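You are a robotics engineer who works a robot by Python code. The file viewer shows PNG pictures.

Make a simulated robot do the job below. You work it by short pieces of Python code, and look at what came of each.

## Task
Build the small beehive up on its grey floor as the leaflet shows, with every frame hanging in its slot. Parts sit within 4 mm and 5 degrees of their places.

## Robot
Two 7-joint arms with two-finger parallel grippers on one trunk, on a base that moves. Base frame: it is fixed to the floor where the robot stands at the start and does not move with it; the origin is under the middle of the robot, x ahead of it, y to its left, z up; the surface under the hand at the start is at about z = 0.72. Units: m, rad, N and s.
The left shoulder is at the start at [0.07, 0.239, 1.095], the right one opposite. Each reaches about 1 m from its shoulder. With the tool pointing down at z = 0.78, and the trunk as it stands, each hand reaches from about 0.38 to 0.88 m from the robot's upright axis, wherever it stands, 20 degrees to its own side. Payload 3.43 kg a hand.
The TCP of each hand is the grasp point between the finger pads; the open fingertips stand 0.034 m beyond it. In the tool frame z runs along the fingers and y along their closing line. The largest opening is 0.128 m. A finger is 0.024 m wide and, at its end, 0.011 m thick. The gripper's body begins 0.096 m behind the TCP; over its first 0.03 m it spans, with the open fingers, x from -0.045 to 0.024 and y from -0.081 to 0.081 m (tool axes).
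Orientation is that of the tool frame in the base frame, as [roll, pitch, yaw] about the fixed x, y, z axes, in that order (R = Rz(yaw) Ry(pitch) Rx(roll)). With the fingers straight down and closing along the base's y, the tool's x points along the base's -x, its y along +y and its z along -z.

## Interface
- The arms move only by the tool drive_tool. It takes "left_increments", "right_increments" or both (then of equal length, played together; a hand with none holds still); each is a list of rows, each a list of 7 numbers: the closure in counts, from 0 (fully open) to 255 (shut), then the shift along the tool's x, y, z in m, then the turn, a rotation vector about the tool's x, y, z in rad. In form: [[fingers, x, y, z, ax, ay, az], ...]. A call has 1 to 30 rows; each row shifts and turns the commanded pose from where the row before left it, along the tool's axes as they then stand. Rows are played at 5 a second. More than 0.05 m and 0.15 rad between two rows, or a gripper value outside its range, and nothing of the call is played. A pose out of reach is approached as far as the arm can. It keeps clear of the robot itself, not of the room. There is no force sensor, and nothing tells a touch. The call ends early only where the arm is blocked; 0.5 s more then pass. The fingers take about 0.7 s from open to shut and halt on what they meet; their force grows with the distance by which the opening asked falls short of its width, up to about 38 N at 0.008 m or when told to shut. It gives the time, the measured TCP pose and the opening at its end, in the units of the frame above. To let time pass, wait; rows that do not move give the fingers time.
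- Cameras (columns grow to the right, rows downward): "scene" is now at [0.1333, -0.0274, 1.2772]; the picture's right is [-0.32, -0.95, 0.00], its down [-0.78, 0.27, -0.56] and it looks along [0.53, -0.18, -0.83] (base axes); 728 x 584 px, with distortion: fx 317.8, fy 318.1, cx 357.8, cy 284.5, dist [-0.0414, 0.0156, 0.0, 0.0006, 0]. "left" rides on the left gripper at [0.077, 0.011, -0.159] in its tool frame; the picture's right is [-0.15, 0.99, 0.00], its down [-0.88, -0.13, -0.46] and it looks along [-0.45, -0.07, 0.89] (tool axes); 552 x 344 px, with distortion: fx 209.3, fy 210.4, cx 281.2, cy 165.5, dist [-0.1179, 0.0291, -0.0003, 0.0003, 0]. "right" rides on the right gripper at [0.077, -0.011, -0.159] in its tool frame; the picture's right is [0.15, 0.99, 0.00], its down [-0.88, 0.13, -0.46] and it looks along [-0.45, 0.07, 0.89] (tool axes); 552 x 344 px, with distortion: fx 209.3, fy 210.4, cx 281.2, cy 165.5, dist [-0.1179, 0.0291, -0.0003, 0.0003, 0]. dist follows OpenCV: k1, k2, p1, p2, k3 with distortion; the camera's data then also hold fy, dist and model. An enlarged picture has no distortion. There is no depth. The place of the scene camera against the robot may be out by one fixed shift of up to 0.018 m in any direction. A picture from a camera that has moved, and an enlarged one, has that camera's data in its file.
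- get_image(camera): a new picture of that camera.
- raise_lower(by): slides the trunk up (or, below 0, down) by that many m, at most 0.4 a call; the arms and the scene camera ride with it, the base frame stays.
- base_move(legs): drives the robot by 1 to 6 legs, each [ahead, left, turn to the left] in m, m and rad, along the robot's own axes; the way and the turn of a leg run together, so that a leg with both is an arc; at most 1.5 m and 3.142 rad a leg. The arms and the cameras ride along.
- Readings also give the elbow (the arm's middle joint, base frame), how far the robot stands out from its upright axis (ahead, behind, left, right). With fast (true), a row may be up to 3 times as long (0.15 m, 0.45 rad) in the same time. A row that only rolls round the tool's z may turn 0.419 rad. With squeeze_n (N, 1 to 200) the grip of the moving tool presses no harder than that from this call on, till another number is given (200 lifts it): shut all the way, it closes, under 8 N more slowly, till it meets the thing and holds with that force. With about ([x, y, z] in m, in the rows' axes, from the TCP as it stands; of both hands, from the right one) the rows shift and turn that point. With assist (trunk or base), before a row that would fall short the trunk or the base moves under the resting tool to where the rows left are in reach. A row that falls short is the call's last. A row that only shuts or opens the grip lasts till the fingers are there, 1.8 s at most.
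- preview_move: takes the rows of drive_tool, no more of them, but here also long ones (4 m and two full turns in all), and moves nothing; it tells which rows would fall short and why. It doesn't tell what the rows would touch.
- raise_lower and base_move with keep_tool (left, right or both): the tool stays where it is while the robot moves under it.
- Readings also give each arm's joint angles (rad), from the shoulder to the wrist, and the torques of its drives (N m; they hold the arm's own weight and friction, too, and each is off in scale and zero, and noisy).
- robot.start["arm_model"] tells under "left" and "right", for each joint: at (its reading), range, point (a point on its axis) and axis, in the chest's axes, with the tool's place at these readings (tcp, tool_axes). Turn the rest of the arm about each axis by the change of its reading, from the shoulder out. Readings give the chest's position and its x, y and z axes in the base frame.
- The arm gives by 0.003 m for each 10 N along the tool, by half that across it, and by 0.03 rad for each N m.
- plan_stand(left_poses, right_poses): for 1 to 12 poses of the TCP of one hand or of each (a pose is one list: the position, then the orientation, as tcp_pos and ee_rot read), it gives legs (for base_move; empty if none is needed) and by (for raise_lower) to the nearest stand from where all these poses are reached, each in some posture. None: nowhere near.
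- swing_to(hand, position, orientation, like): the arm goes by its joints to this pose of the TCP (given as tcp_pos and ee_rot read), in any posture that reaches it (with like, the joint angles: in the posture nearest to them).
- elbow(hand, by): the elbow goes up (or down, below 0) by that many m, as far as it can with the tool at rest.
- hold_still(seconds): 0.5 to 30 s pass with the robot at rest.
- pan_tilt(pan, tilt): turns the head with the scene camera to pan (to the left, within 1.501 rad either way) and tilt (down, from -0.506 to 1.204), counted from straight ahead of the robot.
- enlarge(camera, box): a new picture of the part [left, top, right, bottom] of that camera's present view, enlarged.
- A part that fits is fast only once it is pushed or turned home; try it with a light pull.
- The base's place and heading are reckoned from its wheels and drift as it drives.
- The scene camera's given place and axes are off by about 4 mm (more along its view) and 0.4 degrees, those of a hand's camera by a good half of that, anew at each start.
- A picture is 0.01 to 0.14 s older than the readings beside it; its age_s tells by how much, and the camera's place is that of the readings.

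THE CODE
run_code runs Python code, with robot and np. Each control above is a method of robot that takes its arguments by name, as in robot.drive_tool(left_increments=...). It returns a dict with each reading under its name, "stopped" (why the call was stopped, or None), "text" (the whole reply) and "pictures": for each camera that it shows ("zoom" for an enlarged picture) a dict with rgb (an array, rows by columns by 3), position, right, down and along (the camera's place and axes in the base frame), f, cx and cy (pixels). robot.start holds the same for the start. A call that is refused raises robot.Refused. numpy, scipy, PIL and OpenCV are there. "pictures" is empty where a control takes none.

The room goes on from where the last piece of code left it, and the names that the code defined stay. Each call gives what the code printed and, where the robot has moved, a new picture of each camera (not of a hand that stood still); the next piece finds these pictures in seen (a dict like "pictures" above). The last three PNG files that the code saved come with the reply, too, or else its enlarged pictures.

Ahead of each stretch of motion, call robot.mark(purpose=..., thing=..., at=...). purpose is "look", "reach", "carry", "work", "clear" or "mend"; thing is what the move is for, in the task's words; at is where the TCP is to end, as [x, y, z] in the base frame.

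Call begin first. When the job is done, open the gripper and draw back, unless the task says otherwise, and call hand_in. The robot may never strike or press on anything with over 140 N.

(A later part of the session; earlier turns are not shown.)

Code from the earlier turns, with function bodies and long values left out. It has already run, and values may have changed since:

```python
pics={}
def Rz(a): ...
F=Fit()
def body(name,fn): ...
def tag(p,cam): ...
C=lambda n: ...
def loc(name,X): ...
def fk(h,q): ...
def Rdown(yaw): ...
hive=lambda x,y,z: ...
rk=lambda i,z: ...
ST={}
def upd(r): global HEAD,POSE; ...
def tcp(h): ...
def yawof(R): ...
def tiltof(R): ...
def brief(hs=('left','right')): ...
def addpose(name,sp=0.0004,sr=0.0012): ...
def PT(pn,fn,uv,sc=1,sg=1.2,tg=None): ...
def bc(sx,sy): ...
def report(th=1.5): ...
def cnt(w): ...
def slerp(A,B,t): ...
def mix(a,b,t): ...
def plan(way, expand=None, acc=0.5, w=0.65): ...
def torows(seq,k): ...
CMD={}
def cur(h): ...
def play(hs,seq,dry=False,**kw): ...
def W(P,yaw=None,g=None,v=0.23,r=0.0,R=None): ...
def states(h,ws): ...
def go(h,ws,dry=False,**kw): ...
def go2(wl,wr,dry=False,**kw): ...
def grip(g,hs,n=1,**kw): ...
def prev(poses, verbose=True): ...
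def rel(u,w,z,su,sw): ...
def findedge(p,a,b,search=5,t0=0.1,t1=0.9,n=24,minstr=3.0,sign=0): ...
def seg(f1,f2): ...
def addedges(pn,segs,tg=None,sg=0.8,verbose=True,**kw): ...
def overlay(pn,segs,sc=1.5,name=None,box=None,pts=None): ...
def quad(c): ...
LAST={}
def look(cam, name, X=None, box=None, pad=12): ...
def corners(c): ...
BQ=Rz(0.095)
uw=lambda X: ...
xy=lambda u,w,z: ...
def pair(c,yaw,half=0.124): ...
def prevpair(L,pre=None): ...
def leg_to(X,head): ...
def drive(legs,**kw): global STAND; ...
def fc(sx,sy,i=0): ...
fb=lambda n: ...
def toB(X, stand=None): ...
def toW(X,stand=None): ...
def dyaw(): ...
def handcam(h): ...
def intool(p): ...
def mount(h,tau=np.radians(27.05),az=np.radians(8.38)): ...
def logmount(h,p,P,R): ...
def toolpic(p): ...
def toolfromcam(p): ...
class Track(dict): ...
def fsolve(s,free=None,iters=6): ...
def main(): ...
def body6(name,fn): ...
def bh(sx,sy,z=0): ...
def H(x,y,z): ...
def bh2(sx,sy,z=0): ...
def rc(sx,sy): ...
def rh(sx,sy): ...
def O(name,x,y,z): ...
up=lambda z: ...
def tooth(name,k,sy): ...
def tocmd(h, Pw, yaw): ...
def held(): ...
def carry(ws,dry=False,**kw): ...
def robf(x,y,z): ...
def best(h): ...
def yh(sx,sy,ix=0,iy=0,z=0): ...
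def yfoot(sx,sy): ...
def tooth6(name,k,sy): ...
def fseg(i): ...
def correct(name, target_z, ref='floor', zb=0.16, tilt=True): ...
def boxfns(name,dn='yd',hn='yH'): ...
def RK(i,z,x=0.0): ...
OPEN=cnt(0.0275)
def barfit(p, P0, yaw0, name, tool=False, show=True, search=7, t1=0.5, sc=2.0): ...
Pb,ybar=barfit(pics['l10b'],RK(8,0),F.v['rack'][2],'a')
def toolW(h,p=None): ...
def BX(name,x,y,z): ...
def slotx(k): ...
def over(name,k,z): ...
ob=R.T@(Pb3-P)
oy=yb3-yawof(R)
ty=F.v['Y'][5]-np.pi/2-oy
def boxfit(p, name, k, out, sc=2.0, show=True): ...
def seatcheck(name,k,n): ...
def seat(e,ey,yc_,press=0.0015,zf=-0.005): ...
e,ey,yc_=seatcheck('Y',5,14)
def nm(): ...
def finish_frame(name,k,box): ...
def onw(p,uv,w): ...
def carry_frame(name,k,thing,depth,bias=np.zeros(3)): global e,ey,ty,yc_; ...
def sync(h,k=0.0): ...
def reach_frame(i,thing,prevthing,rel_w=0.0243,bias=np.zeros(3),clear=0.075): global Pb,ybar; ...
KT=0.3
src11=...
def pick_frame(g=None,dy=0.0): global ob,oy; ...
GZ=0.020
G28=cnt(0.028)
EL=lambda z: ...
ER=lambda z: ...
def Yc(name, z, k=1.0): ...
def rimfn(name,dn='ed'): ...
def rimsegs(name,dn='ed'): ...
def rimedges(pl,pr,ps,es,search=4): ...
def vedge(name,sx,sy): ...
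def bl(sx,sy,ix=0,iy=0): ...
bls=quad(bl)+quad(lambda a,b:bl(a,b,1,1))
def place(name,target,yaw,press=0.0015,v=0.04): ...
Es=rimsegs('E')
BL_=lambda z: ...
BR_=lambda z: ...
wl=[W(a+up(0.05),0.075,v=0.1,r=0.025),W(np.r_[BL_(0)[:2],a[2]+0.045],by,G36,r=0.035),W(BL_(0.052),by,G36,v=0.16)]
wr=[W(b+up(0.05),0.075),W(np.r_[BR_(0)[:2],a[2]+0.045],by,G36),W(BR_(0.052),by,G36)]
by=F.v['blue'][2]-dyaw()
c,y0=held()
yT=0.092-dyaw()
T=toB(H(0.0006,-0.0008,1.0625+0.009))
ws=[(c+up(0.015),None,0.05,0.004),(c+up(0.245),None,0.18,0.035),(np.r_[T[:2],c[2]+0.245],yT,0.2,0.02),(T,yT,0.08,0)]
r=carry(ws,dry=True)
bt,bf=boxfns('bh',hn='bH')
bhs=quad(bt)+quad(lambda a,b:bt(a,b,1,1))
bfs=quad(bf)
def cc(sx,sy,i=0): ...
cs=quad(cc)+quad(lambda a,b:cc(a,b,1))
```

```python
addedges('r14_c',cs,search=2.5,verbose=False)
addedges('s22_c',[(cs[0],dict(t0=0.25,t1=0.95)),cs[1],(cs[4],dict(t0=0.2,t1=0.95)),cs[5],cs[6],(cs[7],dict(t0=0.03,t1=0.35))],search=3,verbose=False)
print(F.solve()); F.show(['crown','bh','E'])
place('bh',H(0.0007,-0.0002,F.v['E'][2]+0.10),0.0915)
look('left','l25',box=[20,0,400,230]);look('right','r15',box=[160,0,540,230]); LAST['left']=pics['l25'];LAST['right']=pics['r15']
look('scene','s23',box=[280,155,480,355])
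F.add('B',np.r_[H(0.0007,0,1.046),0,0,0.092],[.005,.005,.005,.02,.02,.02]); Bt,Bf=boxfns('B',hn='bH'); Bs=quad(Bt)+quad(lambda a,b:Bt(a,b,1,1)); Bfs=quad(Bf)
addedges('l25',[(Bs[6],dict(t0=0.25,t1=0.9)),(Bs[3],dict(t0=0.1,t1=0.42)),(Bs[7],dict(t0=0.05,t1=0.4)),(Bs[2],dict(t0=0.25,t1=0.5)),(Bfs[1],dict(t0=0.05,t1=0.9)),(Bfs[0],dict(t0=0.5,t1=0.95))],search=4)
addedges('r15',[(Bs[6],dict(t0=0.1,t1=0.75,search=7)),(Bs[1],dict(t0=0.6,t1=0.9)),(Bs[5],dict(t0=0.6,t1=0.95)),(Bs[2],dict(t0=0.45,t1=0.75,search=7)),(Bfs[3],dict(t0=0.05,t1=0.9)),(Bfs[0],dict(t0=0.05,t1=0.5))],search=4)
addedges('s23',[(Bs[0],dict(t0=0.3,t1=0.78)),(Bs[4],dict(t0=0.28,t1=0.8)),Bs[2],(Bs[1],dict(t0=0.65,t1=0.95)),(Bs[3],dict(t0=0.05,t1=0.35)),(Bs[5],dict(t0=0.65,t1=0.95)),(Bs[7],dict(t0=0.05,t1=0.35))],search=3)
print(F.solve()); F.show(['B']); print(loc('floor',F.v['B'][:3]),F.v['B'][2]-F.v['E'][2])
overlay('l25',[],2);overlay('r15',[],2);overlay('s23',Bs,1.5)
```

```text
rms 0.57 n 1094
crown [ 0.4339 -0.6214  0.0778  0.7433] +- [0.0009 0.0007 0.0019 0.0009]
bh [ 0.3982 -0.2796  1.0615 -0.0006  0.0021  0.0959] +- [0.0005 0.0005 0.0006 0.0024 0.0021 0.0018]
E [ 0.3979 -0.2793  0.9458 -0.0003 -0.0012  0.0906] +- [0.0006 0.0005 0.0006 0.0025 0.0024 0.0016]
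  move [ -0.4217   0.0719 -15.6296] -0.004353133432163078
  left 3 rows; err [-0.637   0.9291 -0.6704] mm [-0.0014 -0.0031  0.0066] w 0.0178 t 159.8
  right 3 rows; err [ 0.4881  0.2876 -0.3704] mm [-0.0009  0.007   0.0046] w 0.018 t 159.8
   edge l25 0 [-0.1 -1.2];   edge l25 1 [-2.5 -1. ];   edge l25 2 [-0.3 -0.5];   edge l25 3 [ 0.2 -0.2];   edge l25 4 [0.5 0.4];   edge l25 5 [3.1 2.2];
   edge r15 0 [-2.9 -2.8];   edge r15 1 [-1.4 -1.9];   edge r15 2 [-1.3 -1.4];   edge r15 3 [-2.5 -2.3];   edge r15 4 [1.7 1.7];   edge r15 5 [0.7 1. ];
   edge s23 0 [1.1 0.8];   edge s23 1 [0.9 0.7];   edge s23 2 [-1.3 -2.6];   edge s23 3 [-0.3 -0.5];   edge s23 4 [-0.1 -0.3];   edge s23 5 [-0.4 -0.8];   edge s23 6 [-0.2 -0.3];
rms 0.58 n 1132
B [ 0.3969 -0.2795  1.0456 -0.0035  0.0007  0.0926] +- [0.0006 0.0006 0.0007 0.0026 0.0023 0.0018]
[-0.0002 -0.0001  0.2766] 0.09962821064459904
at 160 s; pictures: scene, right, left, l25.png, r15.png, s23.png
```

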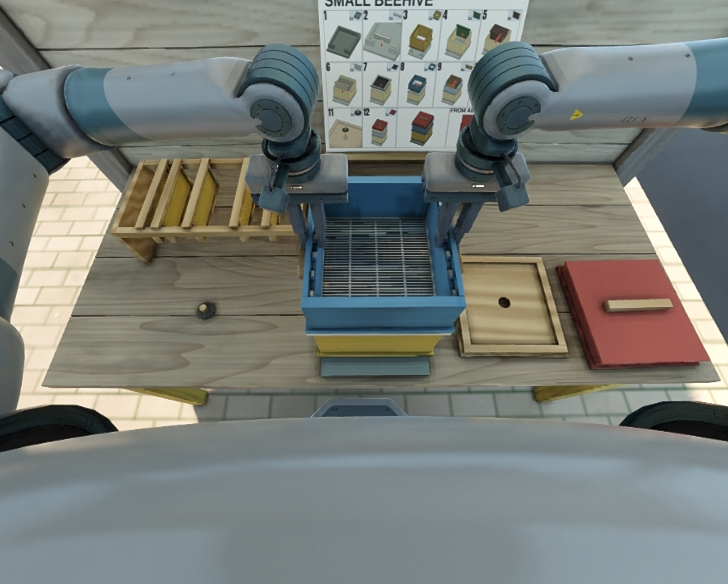

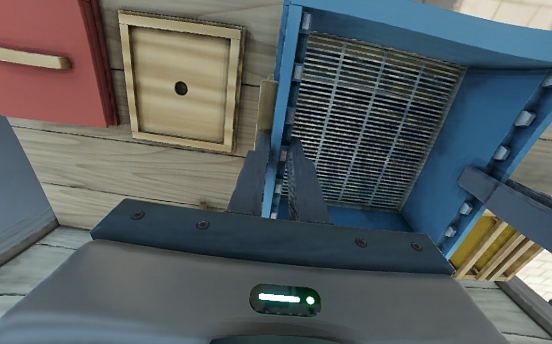

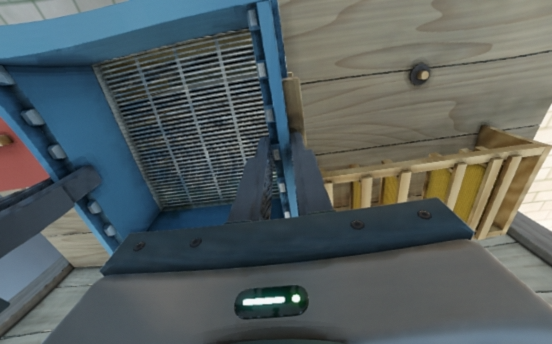

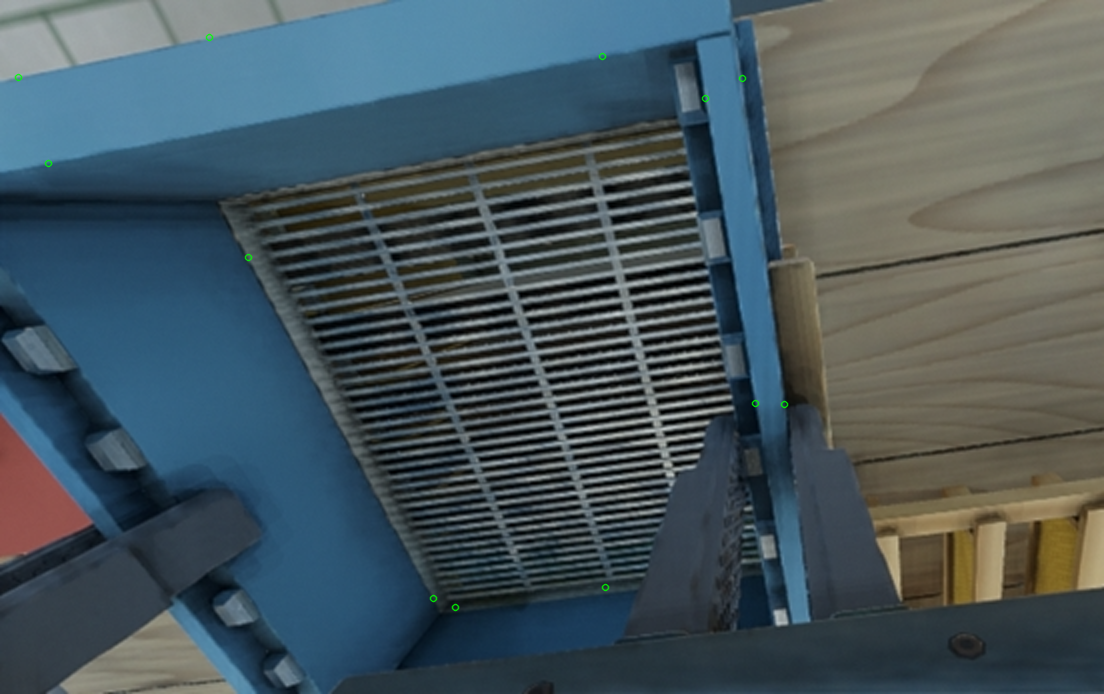

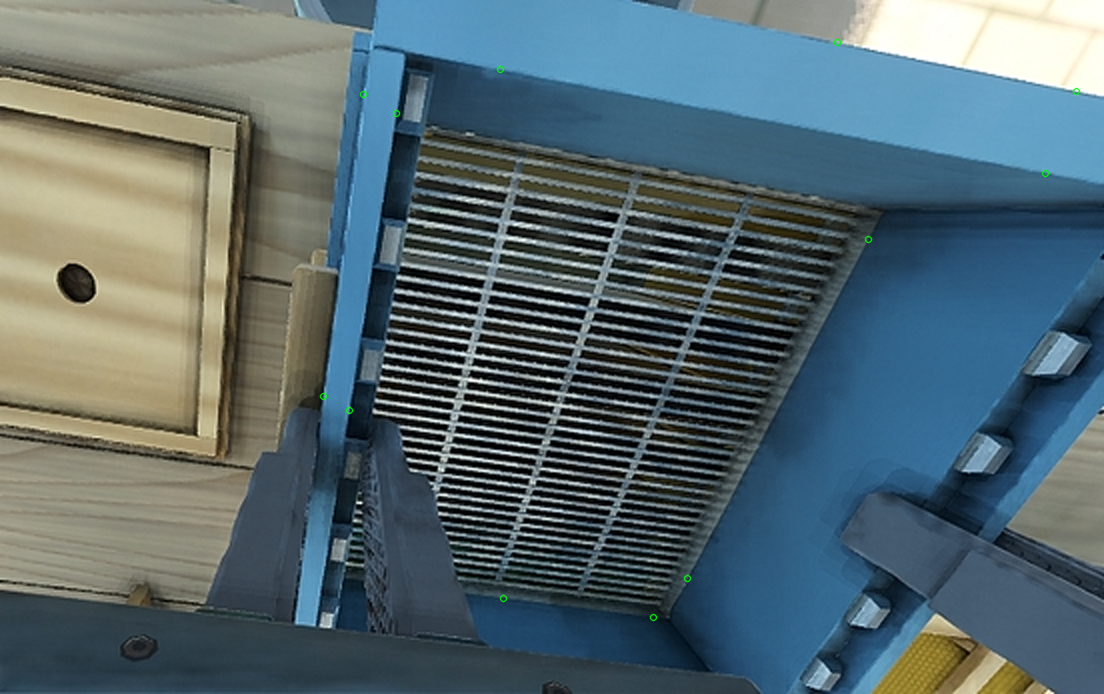

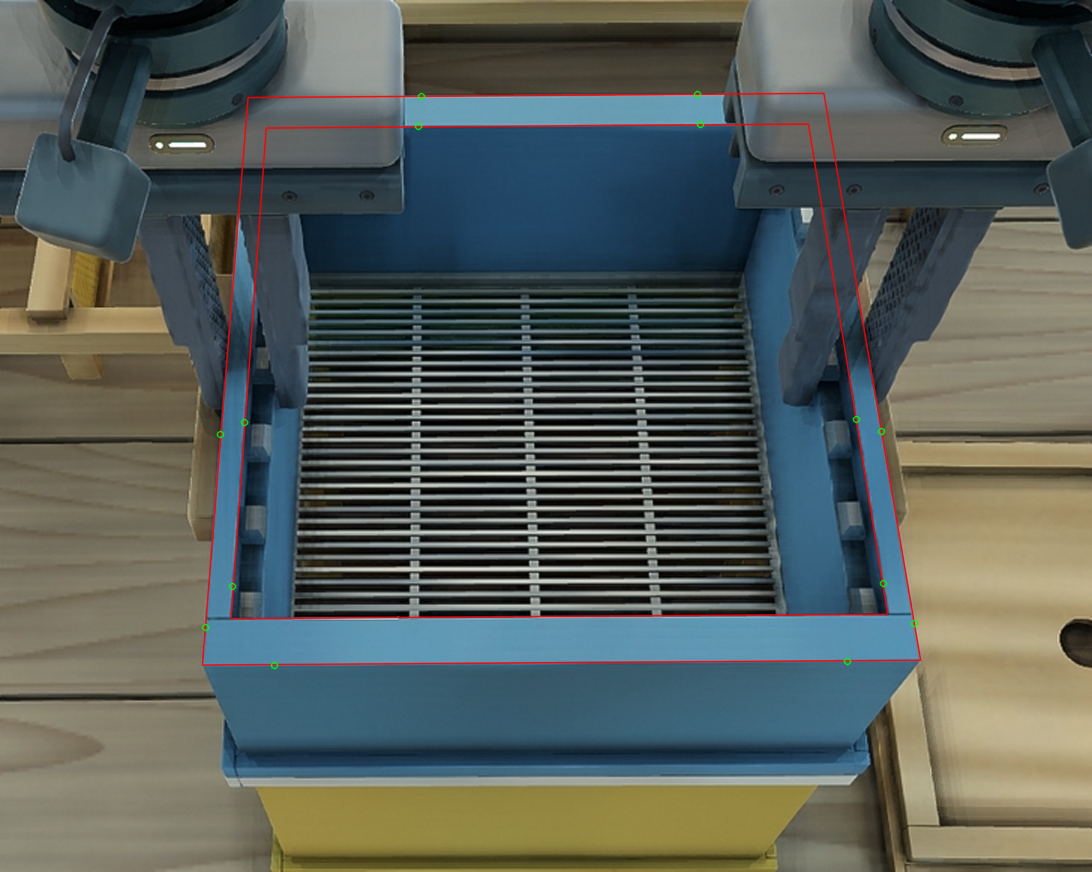

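```python
src12='''
def boxdist(X,c,yaw,lo,hi):
    L=(X-c)@Rz(yaw); d=np.maximum(np.maximum(np.array(lo)-L,L-np.array(hi)),0); return np.linalg.norm(d,axis=1)
HTOP=[1.046]
def obst(X):
    X=np.array([toW(x) for x in X]); f=F.v['floor']; c=np.array([f[0],f[1],0]); U=X@BQ
    hv=np.minimum(boxdist(X,c,f[2],[-.142,-.134,0],[.142,.134,HTOP[0]]),boxdist(X,c,f[2],[-.06,-.147,0],[.06,.147,1.016]))
    s=np.clip(((U[:,0]-0.688)*0.5+(U[:,2]-0.94)*0.866),0,0.31); lf=np.linalg.norm(np.stack([np.maximum(0.688+0.5*s-U[:,0],0),U[:,1]-np.clip(U[:,1],-0.635,-0.198),np.where(U[:,0]<0.688+0.5*s,U[:,2]-0.94-0.866*s,np.maximum(U[:,2]-0.94-0.866*s,0))],1),axis=1)
    lf=np.minimum(lf,boxdist(U,np.zeros(3),0,[0.68,-0.635,0],[0.88,-0.195,0.945]))
    return hv,lf
def gridpts(lo,hi,n=(3,3,2)): return np.array([[x,y,z] for x in np.linspace(lo[0],hi[0],n[0]) for y in np.linspace(lo[1],hi[1],n[1]) for z in np.linspace(lo[2],hi[2],n[2])])
HAND=np.vstack([gridpts([-.045,-.075,-.16],[.026,.075,-.096],(2,5,3)),gridpts([.055,-.04,-.195],[.115,.04,-.135]),gridpts([-.08,-.04,-.2],[-.04,.04,-.12],(2,2,2))])
def clearance(h,seq,k=0,load=None,skip0=0,skip1=0):
    m={'hand':[9,9],'tips':[9,9],'load':[9,9]}
    for i,s in enumerate(seq):
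        P,R,g=s[k]; w=0.1281*(1-g/255)/2+0.013; w=max(w,0.023)
        sets={'hand':HAND}
        if skip0<=i<len(seq)-skip1:
            sets['tips']=gridpts([-.012,-w,-.05],[.012,w,.034],(2,2,3))
            if load is not None: sets['load']=load
        for n,L in sets.items():
            a,b=obst(P+L@R.T); m[n]=[min(m[n][0],a.min()),min(m[n][1],b.min())]
    print('  clearance (hive, leaflet)',{n:np.round(v,3).tolist() for n,v in m.items() if v[0]<9}); return min(min(v) for v in m.values())
def seqof(h,ws):
    s=states(h,ws); return plan([([s[0]],0,0)]+[([x],w['v'],w['r']) for x,w in zip(s[1:],ws)])
def to_rack_ws(i,P0,R0,back,clear,bias,first=0.018):
    ry=F.v['rack'][2]-dyaw(); T=toB(RK(i,0.052))+bias; zc=P0[2]+clear; u0,w0,_=uw(toW(P0)); uT,wT,_=uw(toW(T)); y0=yawof(R0)
    ws=[W(P0+back+up(first),y0,v=0.045,r=0.004),W(P0+back+up(clear),v=0.15,r=0.03)]
    if wT<-0.04: ws+=[W(toB(xy(uT-0.03,wT+0.01,zc-0.005)),ry-0.05,OPEN,r=0.06),W(toB(xy(uT,wT,1.0))+bias*0,ry,OPEN,r=0.03)]
    else:
        f=(-0.10-w0)/(wT-w0); ws+=[W(toB(xy(u0+f*(uT-u0),-0.10,zc-0.005)),y0+min(1,f+0.1)*(ry-y0),OPEN,r=0.07),W(toB(xy(uT-0.01,wT-0.01,0.985)),ry,OPEN,r=0.04)]
    return ws+[W(T,ry,OPEN)]
def hover_measure(i):
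    global Pb,ybar
    n='l'+nm(); look('left',n,box=[205,0,345,150]); LAST['left']=pics[n]; logmount('left',LAST['left'],*tcp('left'))
    Pb,ybar=barfit(pics[n],RK(i,0),F.v['rack'][2],'a',sc=1.6); P,R=toolW('left')
    print('  bar vs model',(Pb-RK(i,0))*1000,'tool vs bar',(P-Pb)*1000,'yaw',yawof(R)-ybar,'tilt',tiltof(R))
    assert np.abs(Pb-RK(i,0)).max()<0.003 and abs(ybar-F.v['rack'][2])<0.012
def reach_frame(i,thing,prevthing,rel_w=0.0243,bias=np.zeros(3),clear=0.06):
    robot.mark(purpose='clear',thing=prevthing,at=list(CMD['left'][0]+up(clear)))
    Pa,Ra=toolW('left'); grip(cnt(rel_w),['left'])
    LAST['left']=tag(robot.get_image(camera='left')['pictures']['left'],'left'); Pq,Rq=sync('left',KT); P0,R0=CMD['left']
    print('  sprang',(Pq-Pa)*1000); back=0.7*(Pa-Pq)*[1,1,0]
    ws=to_rack_ws(i,P0,R0,back,clear,bias)
    assert clearance('left',seqof('left',ws),skip0=4)>0.012
    r=go('left',ws,dry=True); assert 'every row' in r['text']
    robot.mark(purpose='reach',thing=thing,at=list(toB(RK(i,GZ))))
    go('left',ws); hover_measure(i)
def carry_ws(name,k,depth,bias,P0,R0):
    top=over(name,k,depth+0.05)+bias; u0,w0,_=uw(toW(P0)); uT,wT,_=uw(toW(top)); y0=yawof(R0); y1=ty-dyaw()
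    if w0<0.05: ws=[W([P0[0],P0[1],top[2]],v=0.22,r=0.045)]
    else:
        f=(-0.02-w0)/(wT-w0); ws=[W(P0+up(depth+0.075),v=0.2,r=0.045),W(toB(xy(u0+f*(uT-u0),-0.02,top[2])),y0+f*(y1-y0),r=0.07)]
    return ws+[W(top,y1,r=0.03),W(over(name,k,0.021)+bias,v=0.15)]
def carry_frame(name,k,thing,depth,bias=np.zeros(3)):
    global ty,e,ey,yc_
    sync('left'); P0,R0=CMD['left']; ty=F.v[name][5]-np.pi/2-oy
    ws=carry_ws(name,k,depth,bias,P0,R0)
    assert clearance('left',seqof('left',ws),load=gridpts([-.115,-.01,0],[.115,.01,depth],(7,2,3))+ob,skip1=7)>0.012
    r=go('left',ws,dry=True); assert 'every row' in r['text']
    robot.mark(purpose='carry',thing=thing,at=list(over(name,k,-0.004)))
    go('left',ws)
    e,ey,yc_=seatcheck(name,k,nm())
'''
exec(src12)
robot.mark(purpose='clear',thing='blue box',at=list(CMD['left'][0]+up(0.07)))
grip(cnt(0.03),['left','right'])
for h in('left','right'): LAST[h]=tag(robot.get_image(camera=h)['pictures'][h],h); sync(h,0.7)
a,Ra=CMD['left'];b=CMD['right'][0]; ry=F.v['rack'][2]-dyaw(); cy=F.v['crown'][2]-dyaw()-np.pi/2
wl=[W(a+up(0.062),ry,v=0.12,r=0.025),W(toB(xy(0.60,-0.12,1.11)),ry,OPEN,r=0.06),W(toB(RK(0,0.12)),ry,cnt(0.026),r=0.03),W(toB(RK(0,0.052)),ry,cnt(0.026))]
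wr=[W(b+up(0.062),ry),W(toB(xy(0.33,-0.63,1.10)),-0.9,cnt(0.03)),W(toB(xy(0.30,-0.66,1.02)),cy+0.15,G28),W(toB(xy(0.285,-0.66,0.97)),cy,G28)]
A=states('left',wl);Bq=states('right',wr); sq=plan([([A[0],Bq[0]],0,0)]+[([x,y],w['v'],w['r']) for x,y,w in zip(A[1:],Bq[1:],wl)])
clearance('left',sq,0,skip0=3);clearance('right',sq,1,skip0=3)
go2(wl,wr,dry=True)
ob=np.array([0,0,0.02]); ty=F.v['B'][5]-np.pi/2
for k in (5,0): prev({'left':[(toB(RK(0,0.3)),Rdown(ry)),(over('B',k,0.136),Rdown(ty-dyaw())),(over('B',k,0),Rdown(ty-dyaw()))]})
```

```text
grip [0.0299, 0.0298] None
  clearance (hive, leaflet) {'hand': [0.023, 0.045], 'tips': [0.033, 0.053]}
  clearance (hive, leaflet) {'hand': [0.104, 0.324], 'tips': [0.032, 0.328]}
18 rows: every row is in reach
every row is in reach
every row is in reach
at 161 s; pictures: scene, right, left
```

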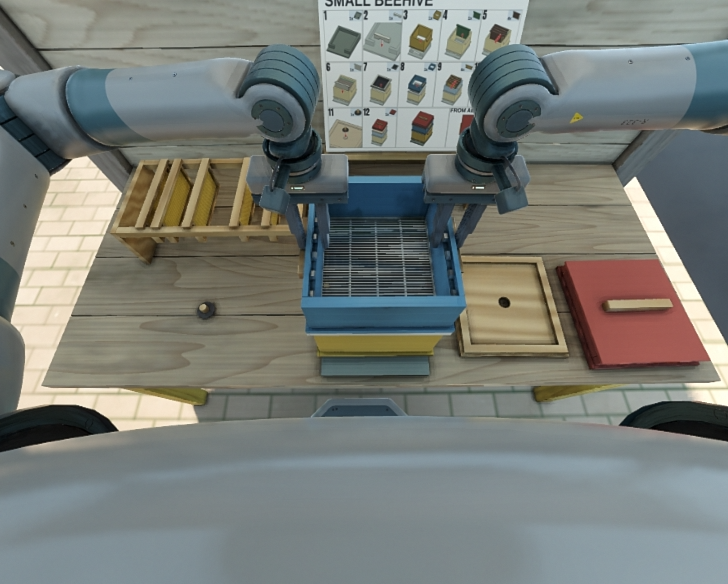

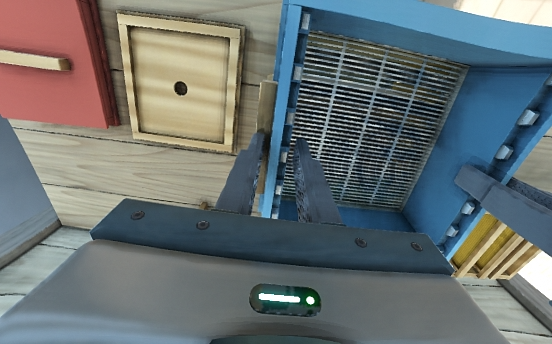

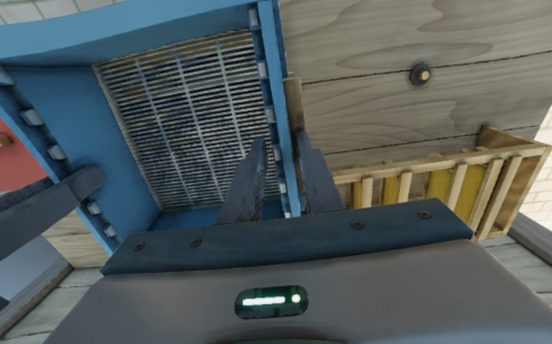

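```python
robot.mark(purpose='reach',thing='light frame',at=list(toB(RK(0,0.0245))))
go2(wl,wr); hover_measure(0)
p=LAST['left']; look('scene','s24',box=[280,155,480,355])
addedges('s24',[Bs[0],Bs[4],Bs[2],Bs[1],Bs[3],Bs[5],Bs[7]],search=3)
print(F.solve()); F.show(['B']); overlay('s24',Bs,1.5)
```

```text
left 18 rows; err [-1.0989 -1.9062 -1.4596] mm [ 0.003   0.0082 -0.0065] w 0.0264 t 166.1
  right 18 rows; err [ 1.0645  0.847  -0.4   ] mm [-0.0001  0.0016  0.004 ] w 0.0279 t 166.1
  bar [ 0.6393 -0.0727  0.0963  0.8792] w [0.0201] edges 3
  bar vs model [-0.2036 -0.5506  0.0117] tool vs bar [-0.3344  0.2097 51.1959] yaw -0.006328050674631033 tilt [0.003  0.0067]
   edge s24 0 [-0.9 -0.5];   edge s24 1 [-0.9 -0.7];   edge s24 2 [0.8 0.7];   edge s24 3 [0.8 0.5];   edge s24 4 [-0.6 -1.1];   edge s24 5 [0.7 0.1];   edge s24 6 [-0.8 -1.2];
rms 0.58 n 1146
B [ 0.3969 -0.2795  1.0457 -0.0028  0.0008  0.093 ] +- [0.0006 0.0005 0.0007 0.0021 0.0019 0.0016]
at 166 s; pictures: scene, right, left, a.png, s24.png
```

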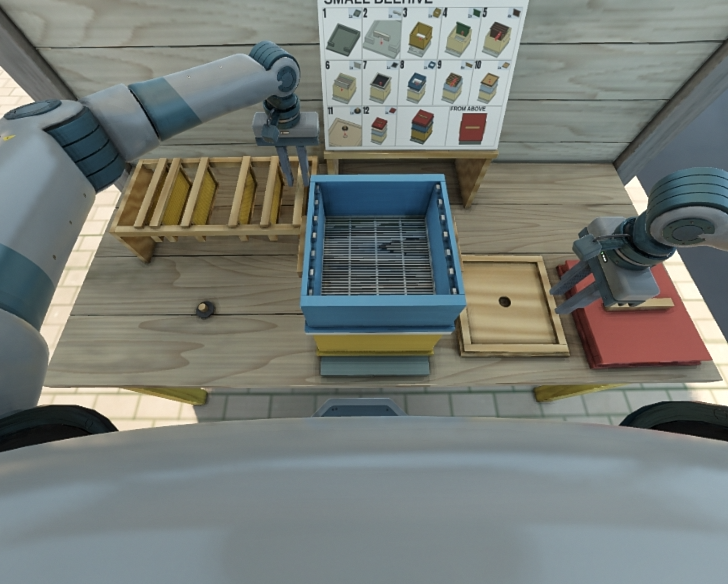

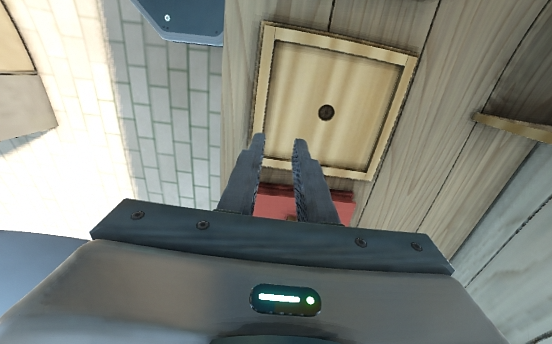

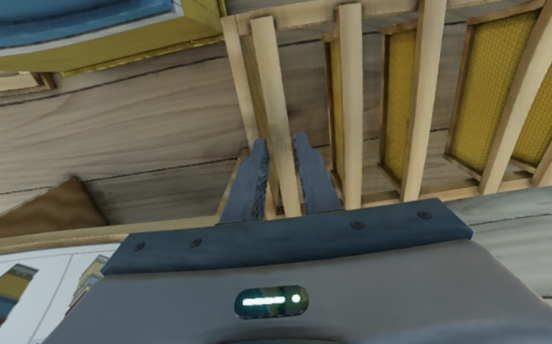

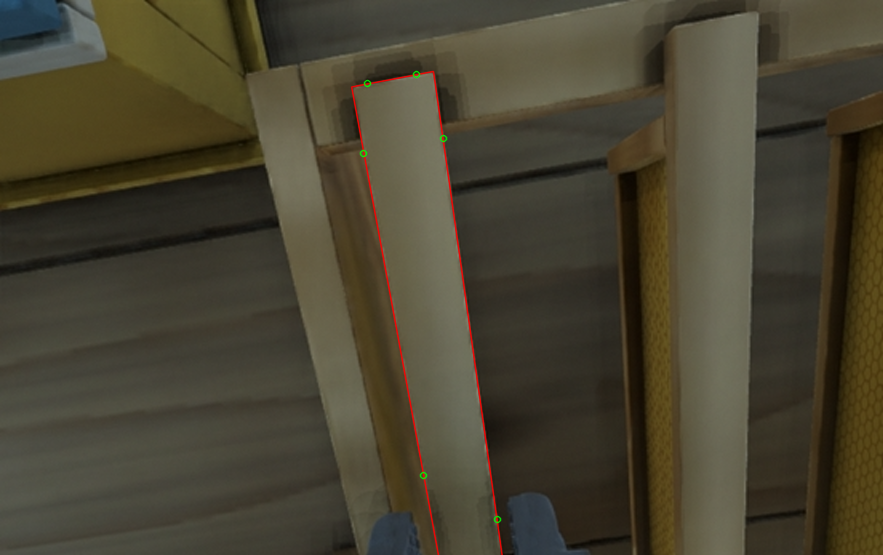

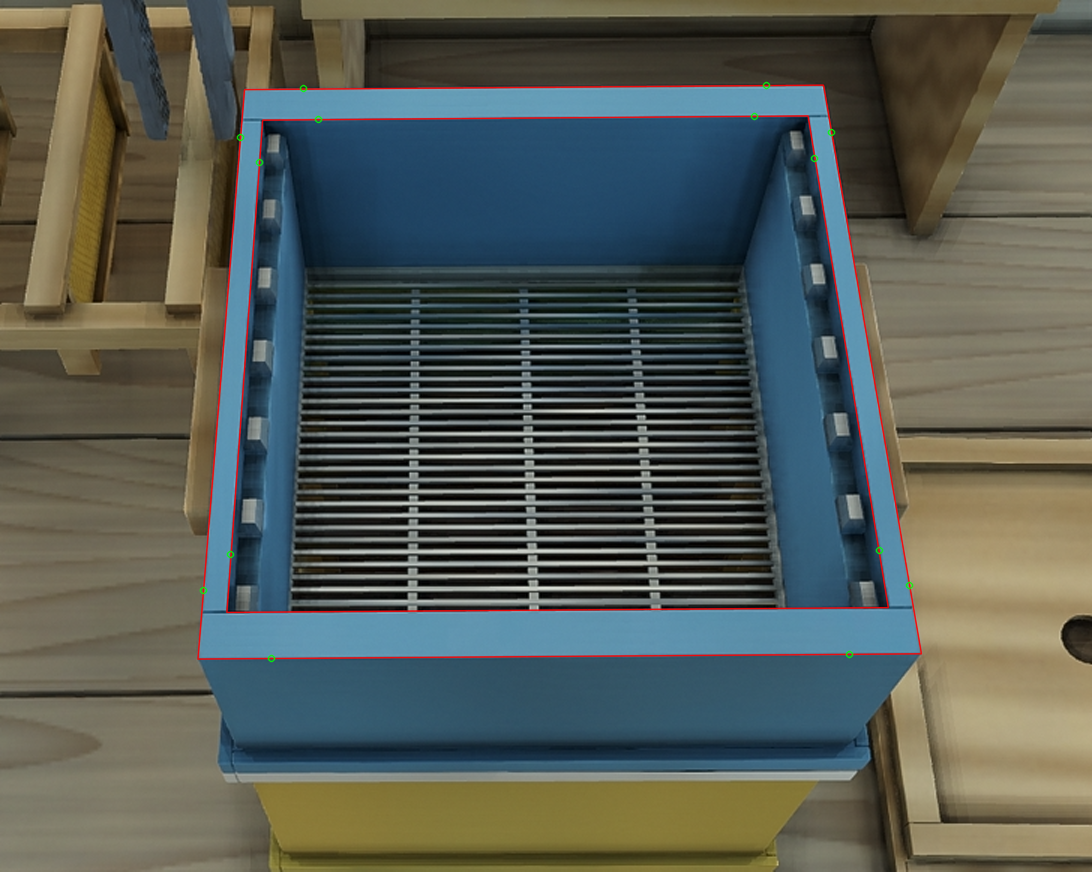

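```python
exec(src11.replace("sync('left');","sync('left',0.5);"))
GZ=0.0245; pick_frame(g=cnt(0.0248)); GZ=0.021
carry_frame('B',5,'light frame',0.088,bias=np.array([0.0,0.001,-0.001]))
```

```text
left 3 rows; err [-1.2876 -0.4583 -0.3714] mm [-0.0055 -0.0015  0.0038] w 0.0254 t 167.2
  grip [0.0192] None
  bar [ 0.6388 -0.0736  0.0973  0.8792] w [0.0202] edges 3
  in tool [ 0.1471 -0.0965 25.4269] -0.001187824903018414
  clearance (hive, leaflet) {'hand': [0.008, 0.034], 'tips': [0.109, 0.055], 'load': [0.038, 0.05]}
Traceback (most recent call last):
  File "code80", line 4, in <module>
    carry_frame('B',5,'light frame',0.088,bias=np.array([0.0,0.001,-0.001]))
    ~~~~~~~~~~~^^^^^^^^^^^^^^^^^^^^^^^^^^^^^^^^^^^^^^^^^^^^^^^^^^^^^^^^^^^^^
AssertionError
at 168 s; pictures: scene, left, c.png
```

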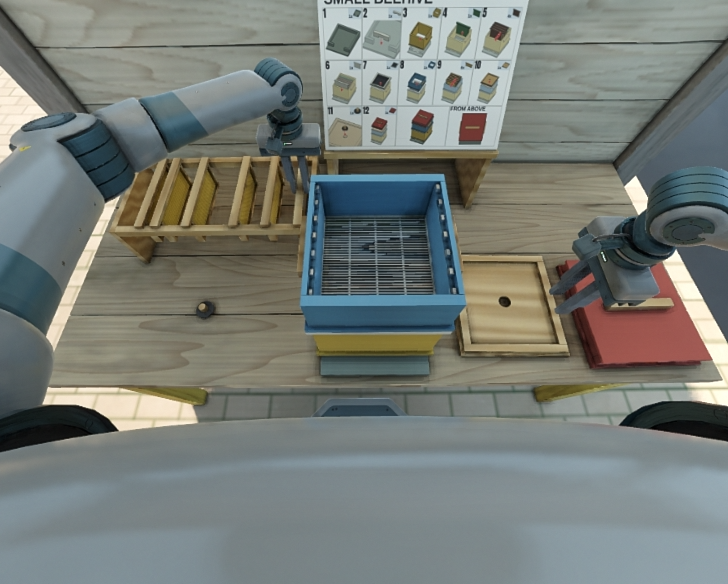

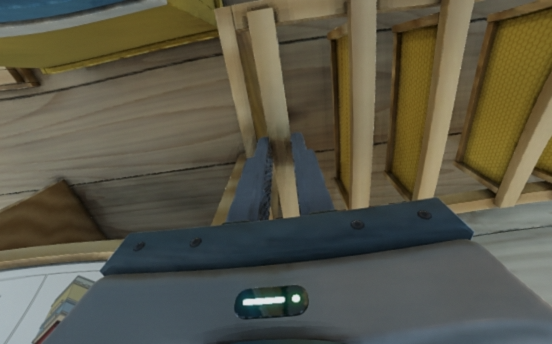

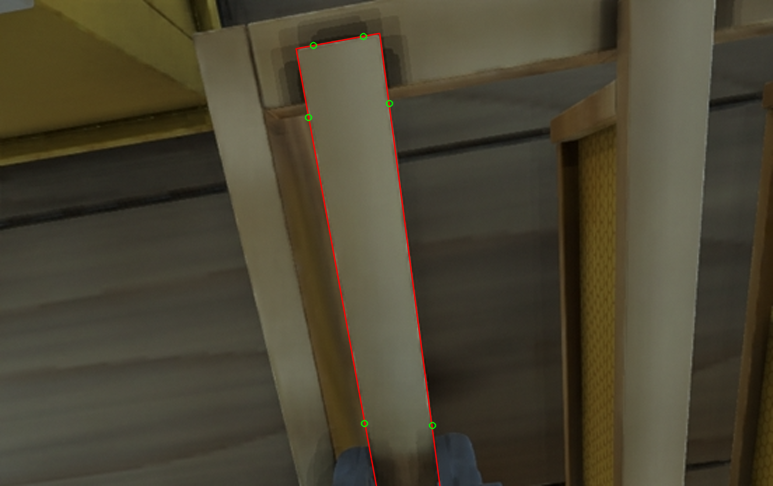

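```python
HAND=np.vstack([gridpts([-.045,-.075,-.16],[.026,.075,-.096],(2,5,3)),gridpts([.055,-.025,-.195],[.112,.04,-.138]),gridpts([-.08,-.04,-.2],[-.04,.04,-.12],(2,2,2))])
carry_frame('B',5,'light frame',0.088,bias=np.array([0.0,0.001,-0.001]))
```

```text
clearance (hive, leaflet) {'hand': [0.024, 0.034], 'tips': [0.109, 0.055], 'load': [0.038, 0.05]}
25 rows: every row is in reach
  left 25 rows; err [ 2.0467 -0.7789 -2.1552] mm [-0.001   0.0005  0.0036] w 0.0192 t 173.3
  box seen off by [-1.249  -0.3648  0.1535] mm 0.0017 rms 0.24 n 10
  bar [ 0.4844 -0.2713 -1.4756  1.0659] w [0.0212] edges 3
  in tool [ 0.0001 -0.0011  0.0253] bar off its slot [-0.2359  0.1651 20.0449] mm, yaw 0.0005 tilt [-0.0021  0.0018]
at 173 s; pictures: scene, left, a.png, b.png
```

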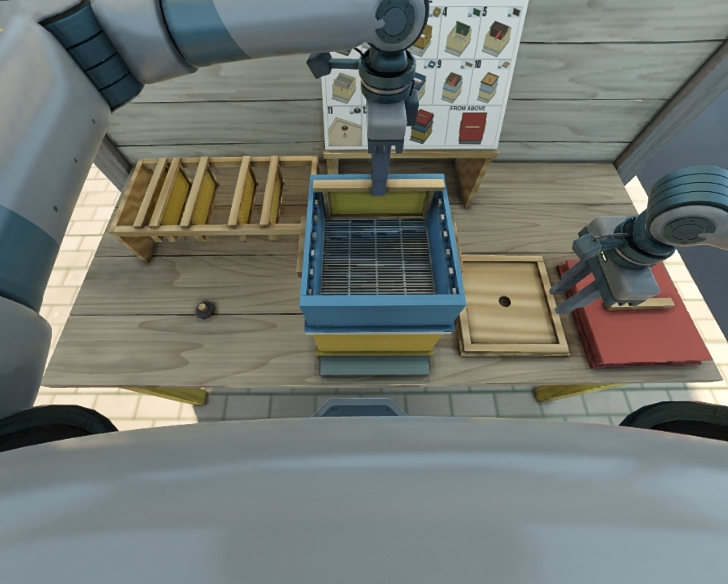

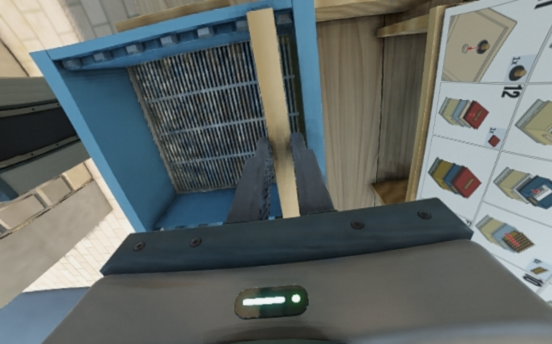

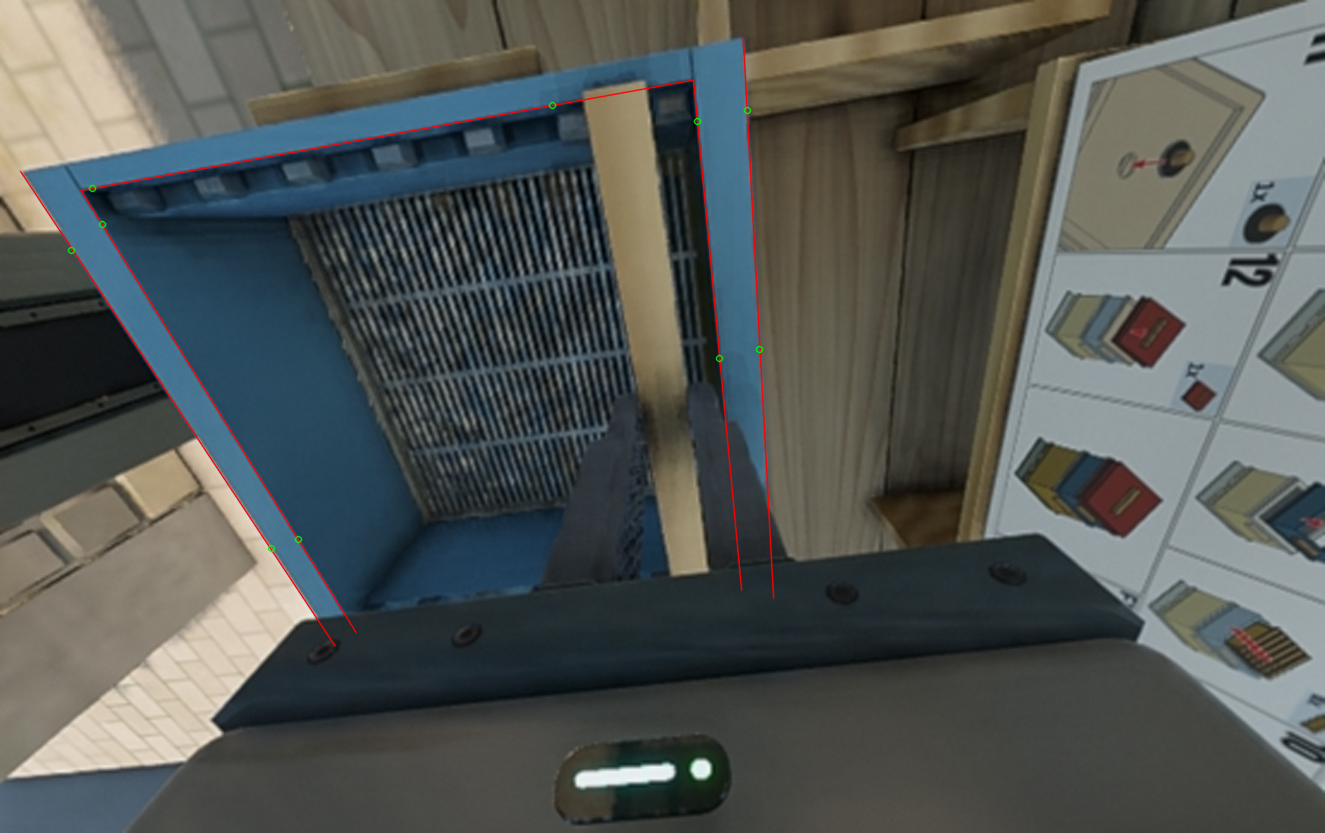

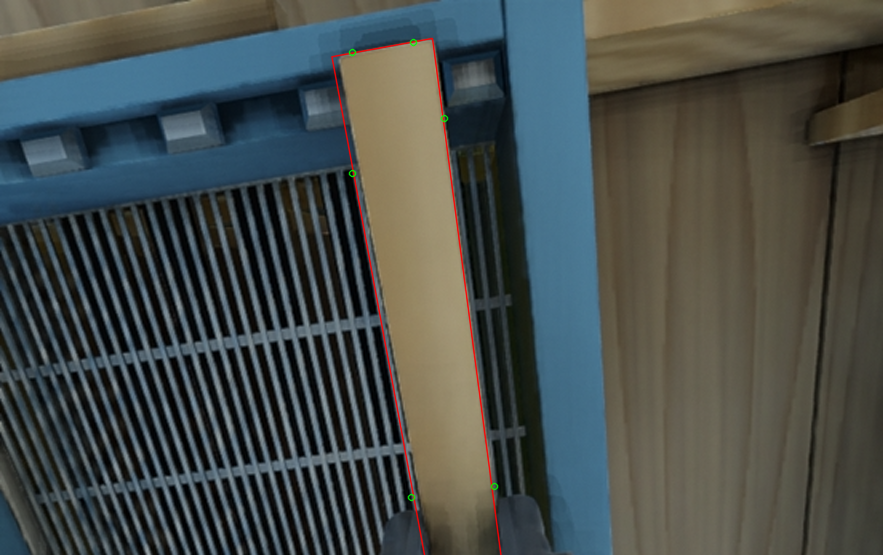

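```python
src13='''
def seatcheck(name,k,n):
    look('left','l%s'%n,box=[20,0,540,240]); LAST['left']=pics['l%s'%n]; P,R=toolW('left')
    Pc,yc_=boxfit(LAST['left'],name,k,'a',sc=2.0)
    look('left','l%sb'%n,box=[205,0,345,150])
    Pb,yb=barfit(pics['l%sb'%n],P+R@ob,yawof(R),'b',t1=0.42,sc=1.3,search=3)
    o2=R.T@(Pb-P); assert abs(o2[0]-ob[0])<0.0015
    Pb=P+R@np.array([0.5*(o2[0]+ob[0]),0,ob[2]]); yb=yawof(R)+0.5*oy
    e=Rz(-yc_)@(Pb-Pc)-[slotx(k),0,0]; ey=yb+np.pi/2-yc_
    print('  in tool',o2,'bar off its slot',e*1000,'mm, yaw %.4f'%ey,'tilt',tiltof(R))
    return e,ey,yc_
'''
exec(src13)
e,ey,yc_=seatcheck('B',5,nm())
finish_frame('B',5,[290,160,470,300])
```

```text
box seen off by [-1.2514 -0.365   0.1548] mm 0.0017 rms 0.24 n 10
  bar [ 0.4856 -0.2712 -1.4726  1.0658] w [0.02] edges 3
  in tool [0.0001 0.0001 0.0254] bar off its slot [ 0.8818  0.2045 19.9579] mm, yaw 0.0029 tilt [-0.0021  0.0018]
  left 4 rows; err [ 1.2099 -1.3062 -0.7973] mm [-0.001   0.0005  0.0064] w 0.0192 t 174.4
  box seen off by [-0.6888 -0.9747 -0.4222] mm 0.0003 rms 0.33 n 10
  seated: bar off its slot [-0.1123 -0.1682 -4.4568] dT [-1.7   0.08 -1.04 -0.44 -0.03  0.05 -0.06]
at 174 s; pictures: scene, left, a.png, b.png, d.png
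```

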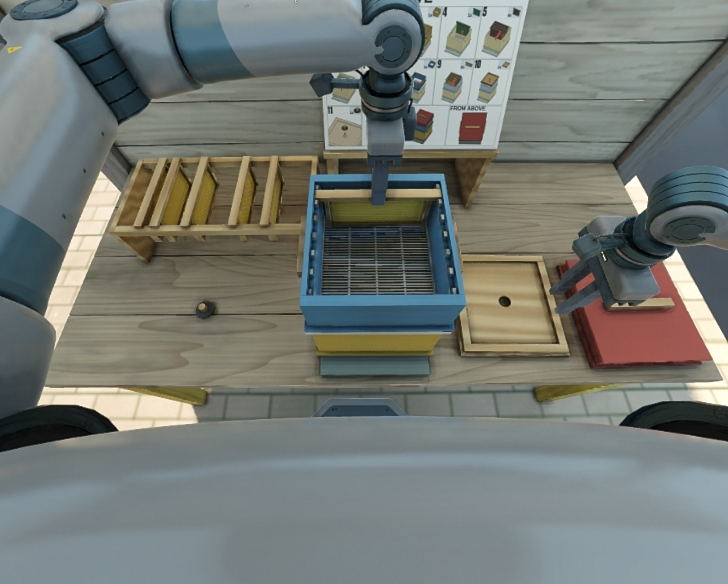

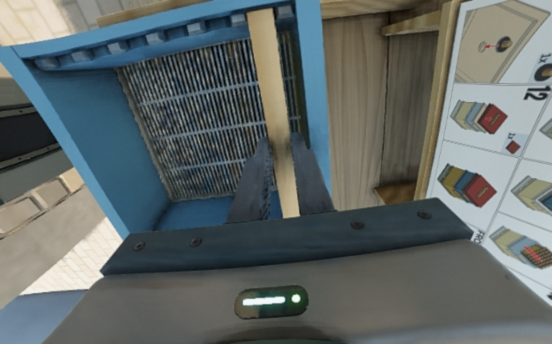

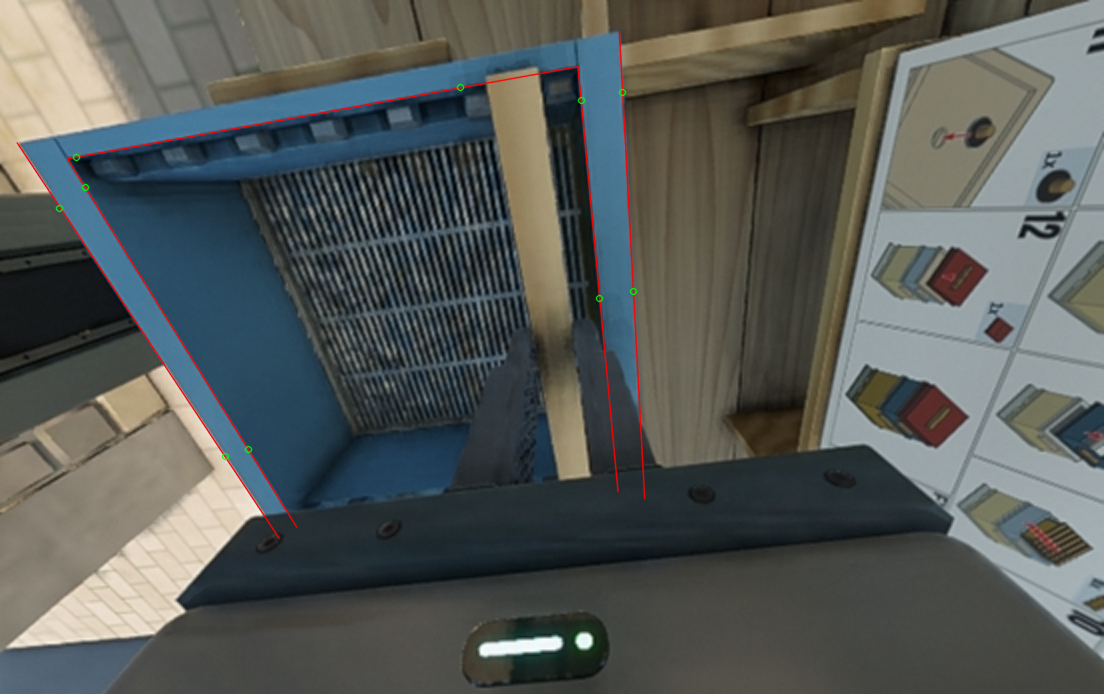

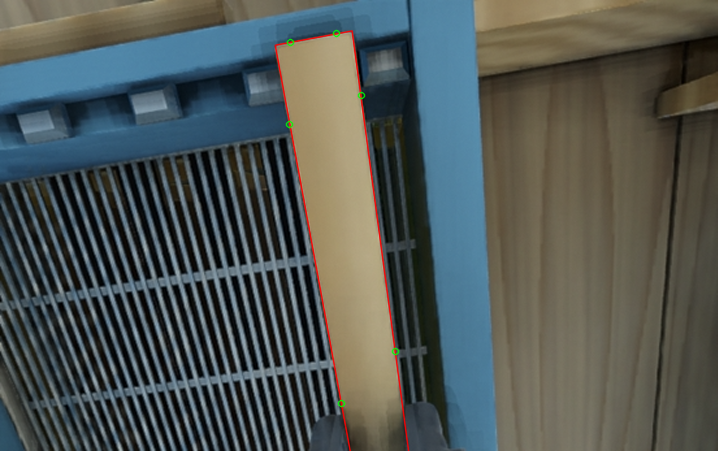

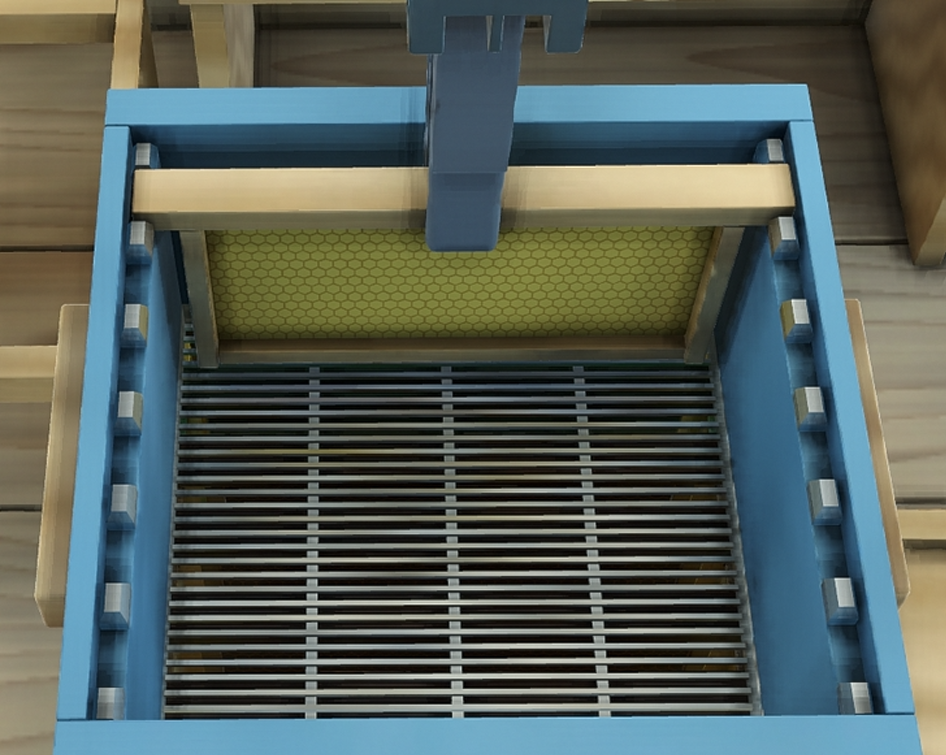

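```python
KT=0.4
reach_frame(2,'light frame','light frame',bias=np.array([-0.0005,0,0.001]))
pick_frame()
carry_frame('B',4,'light frame',0.088,bias=np.array([-0.001,0.001,-0.001]))
```

```text
grip [0.0241] None
  sprang [ 0.2039  1.8062 -1.3966]
  clearance (hive, leaflet) {'hand': [0.104, 0.088], 'tips': [0.04, 0.119]}
22 rows: every row is in reach
  left 22 rows; err [0.8513 0.9735 0.3467] mm [-0.0017  0.0019  0.0025] w 0.0271 t 180.0
  bar [0.6318 0.0039 0.0948 0.8792] w [0.0201] edges 3
  bar vs model [-0.3051 -0.3667  0.0123] tool vs bar [ 0.6877  1.0508 53.5428] yaw 0.0009493378383515633 tilt [-0.0021  0.0013]
  left 3 rows; err [ 0.2624 -1.7649 -0.1656] mm [-0.0037  0.0017  0.0013] w 0.0271 t 181.0
  grip [0.019] None
  bar [0.632  0.0035 0.0942 0.8792] w [0.0202] edges 3
  in tool [ 0.5561 -0.0443 20.4058] 2.1758780396188837e-05
  clearance (hive, leaflet) {'hand': [0.101, 0.077], 'tips': [0.123, 0.122], 'load': [0.049, 0.085]}
25 rows: every row is in reach
  left 25 rows; err [-1.893  -0.8373 -0.2341] mm [-0.0038 -0.0029 -0.0042] w 0.019 t 187.3
  box seen off by [-0.5587 -0.6875  0.3517] mm 0.0019 rms 0.26 n 10
  bar [ 0.4467 -0.2751 -1.4808  1.066 ] w [0.0207] edges 3
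  in tool [ 0.0003 -0.0006  0.0204] bar off its slot [-2.5182  0.4833 19.8674] mm, yaw -0.0033 tilt [-0.0059 -0.0011]
at 187 s; pictures: scene, left, c.png, a.png, b.png
```

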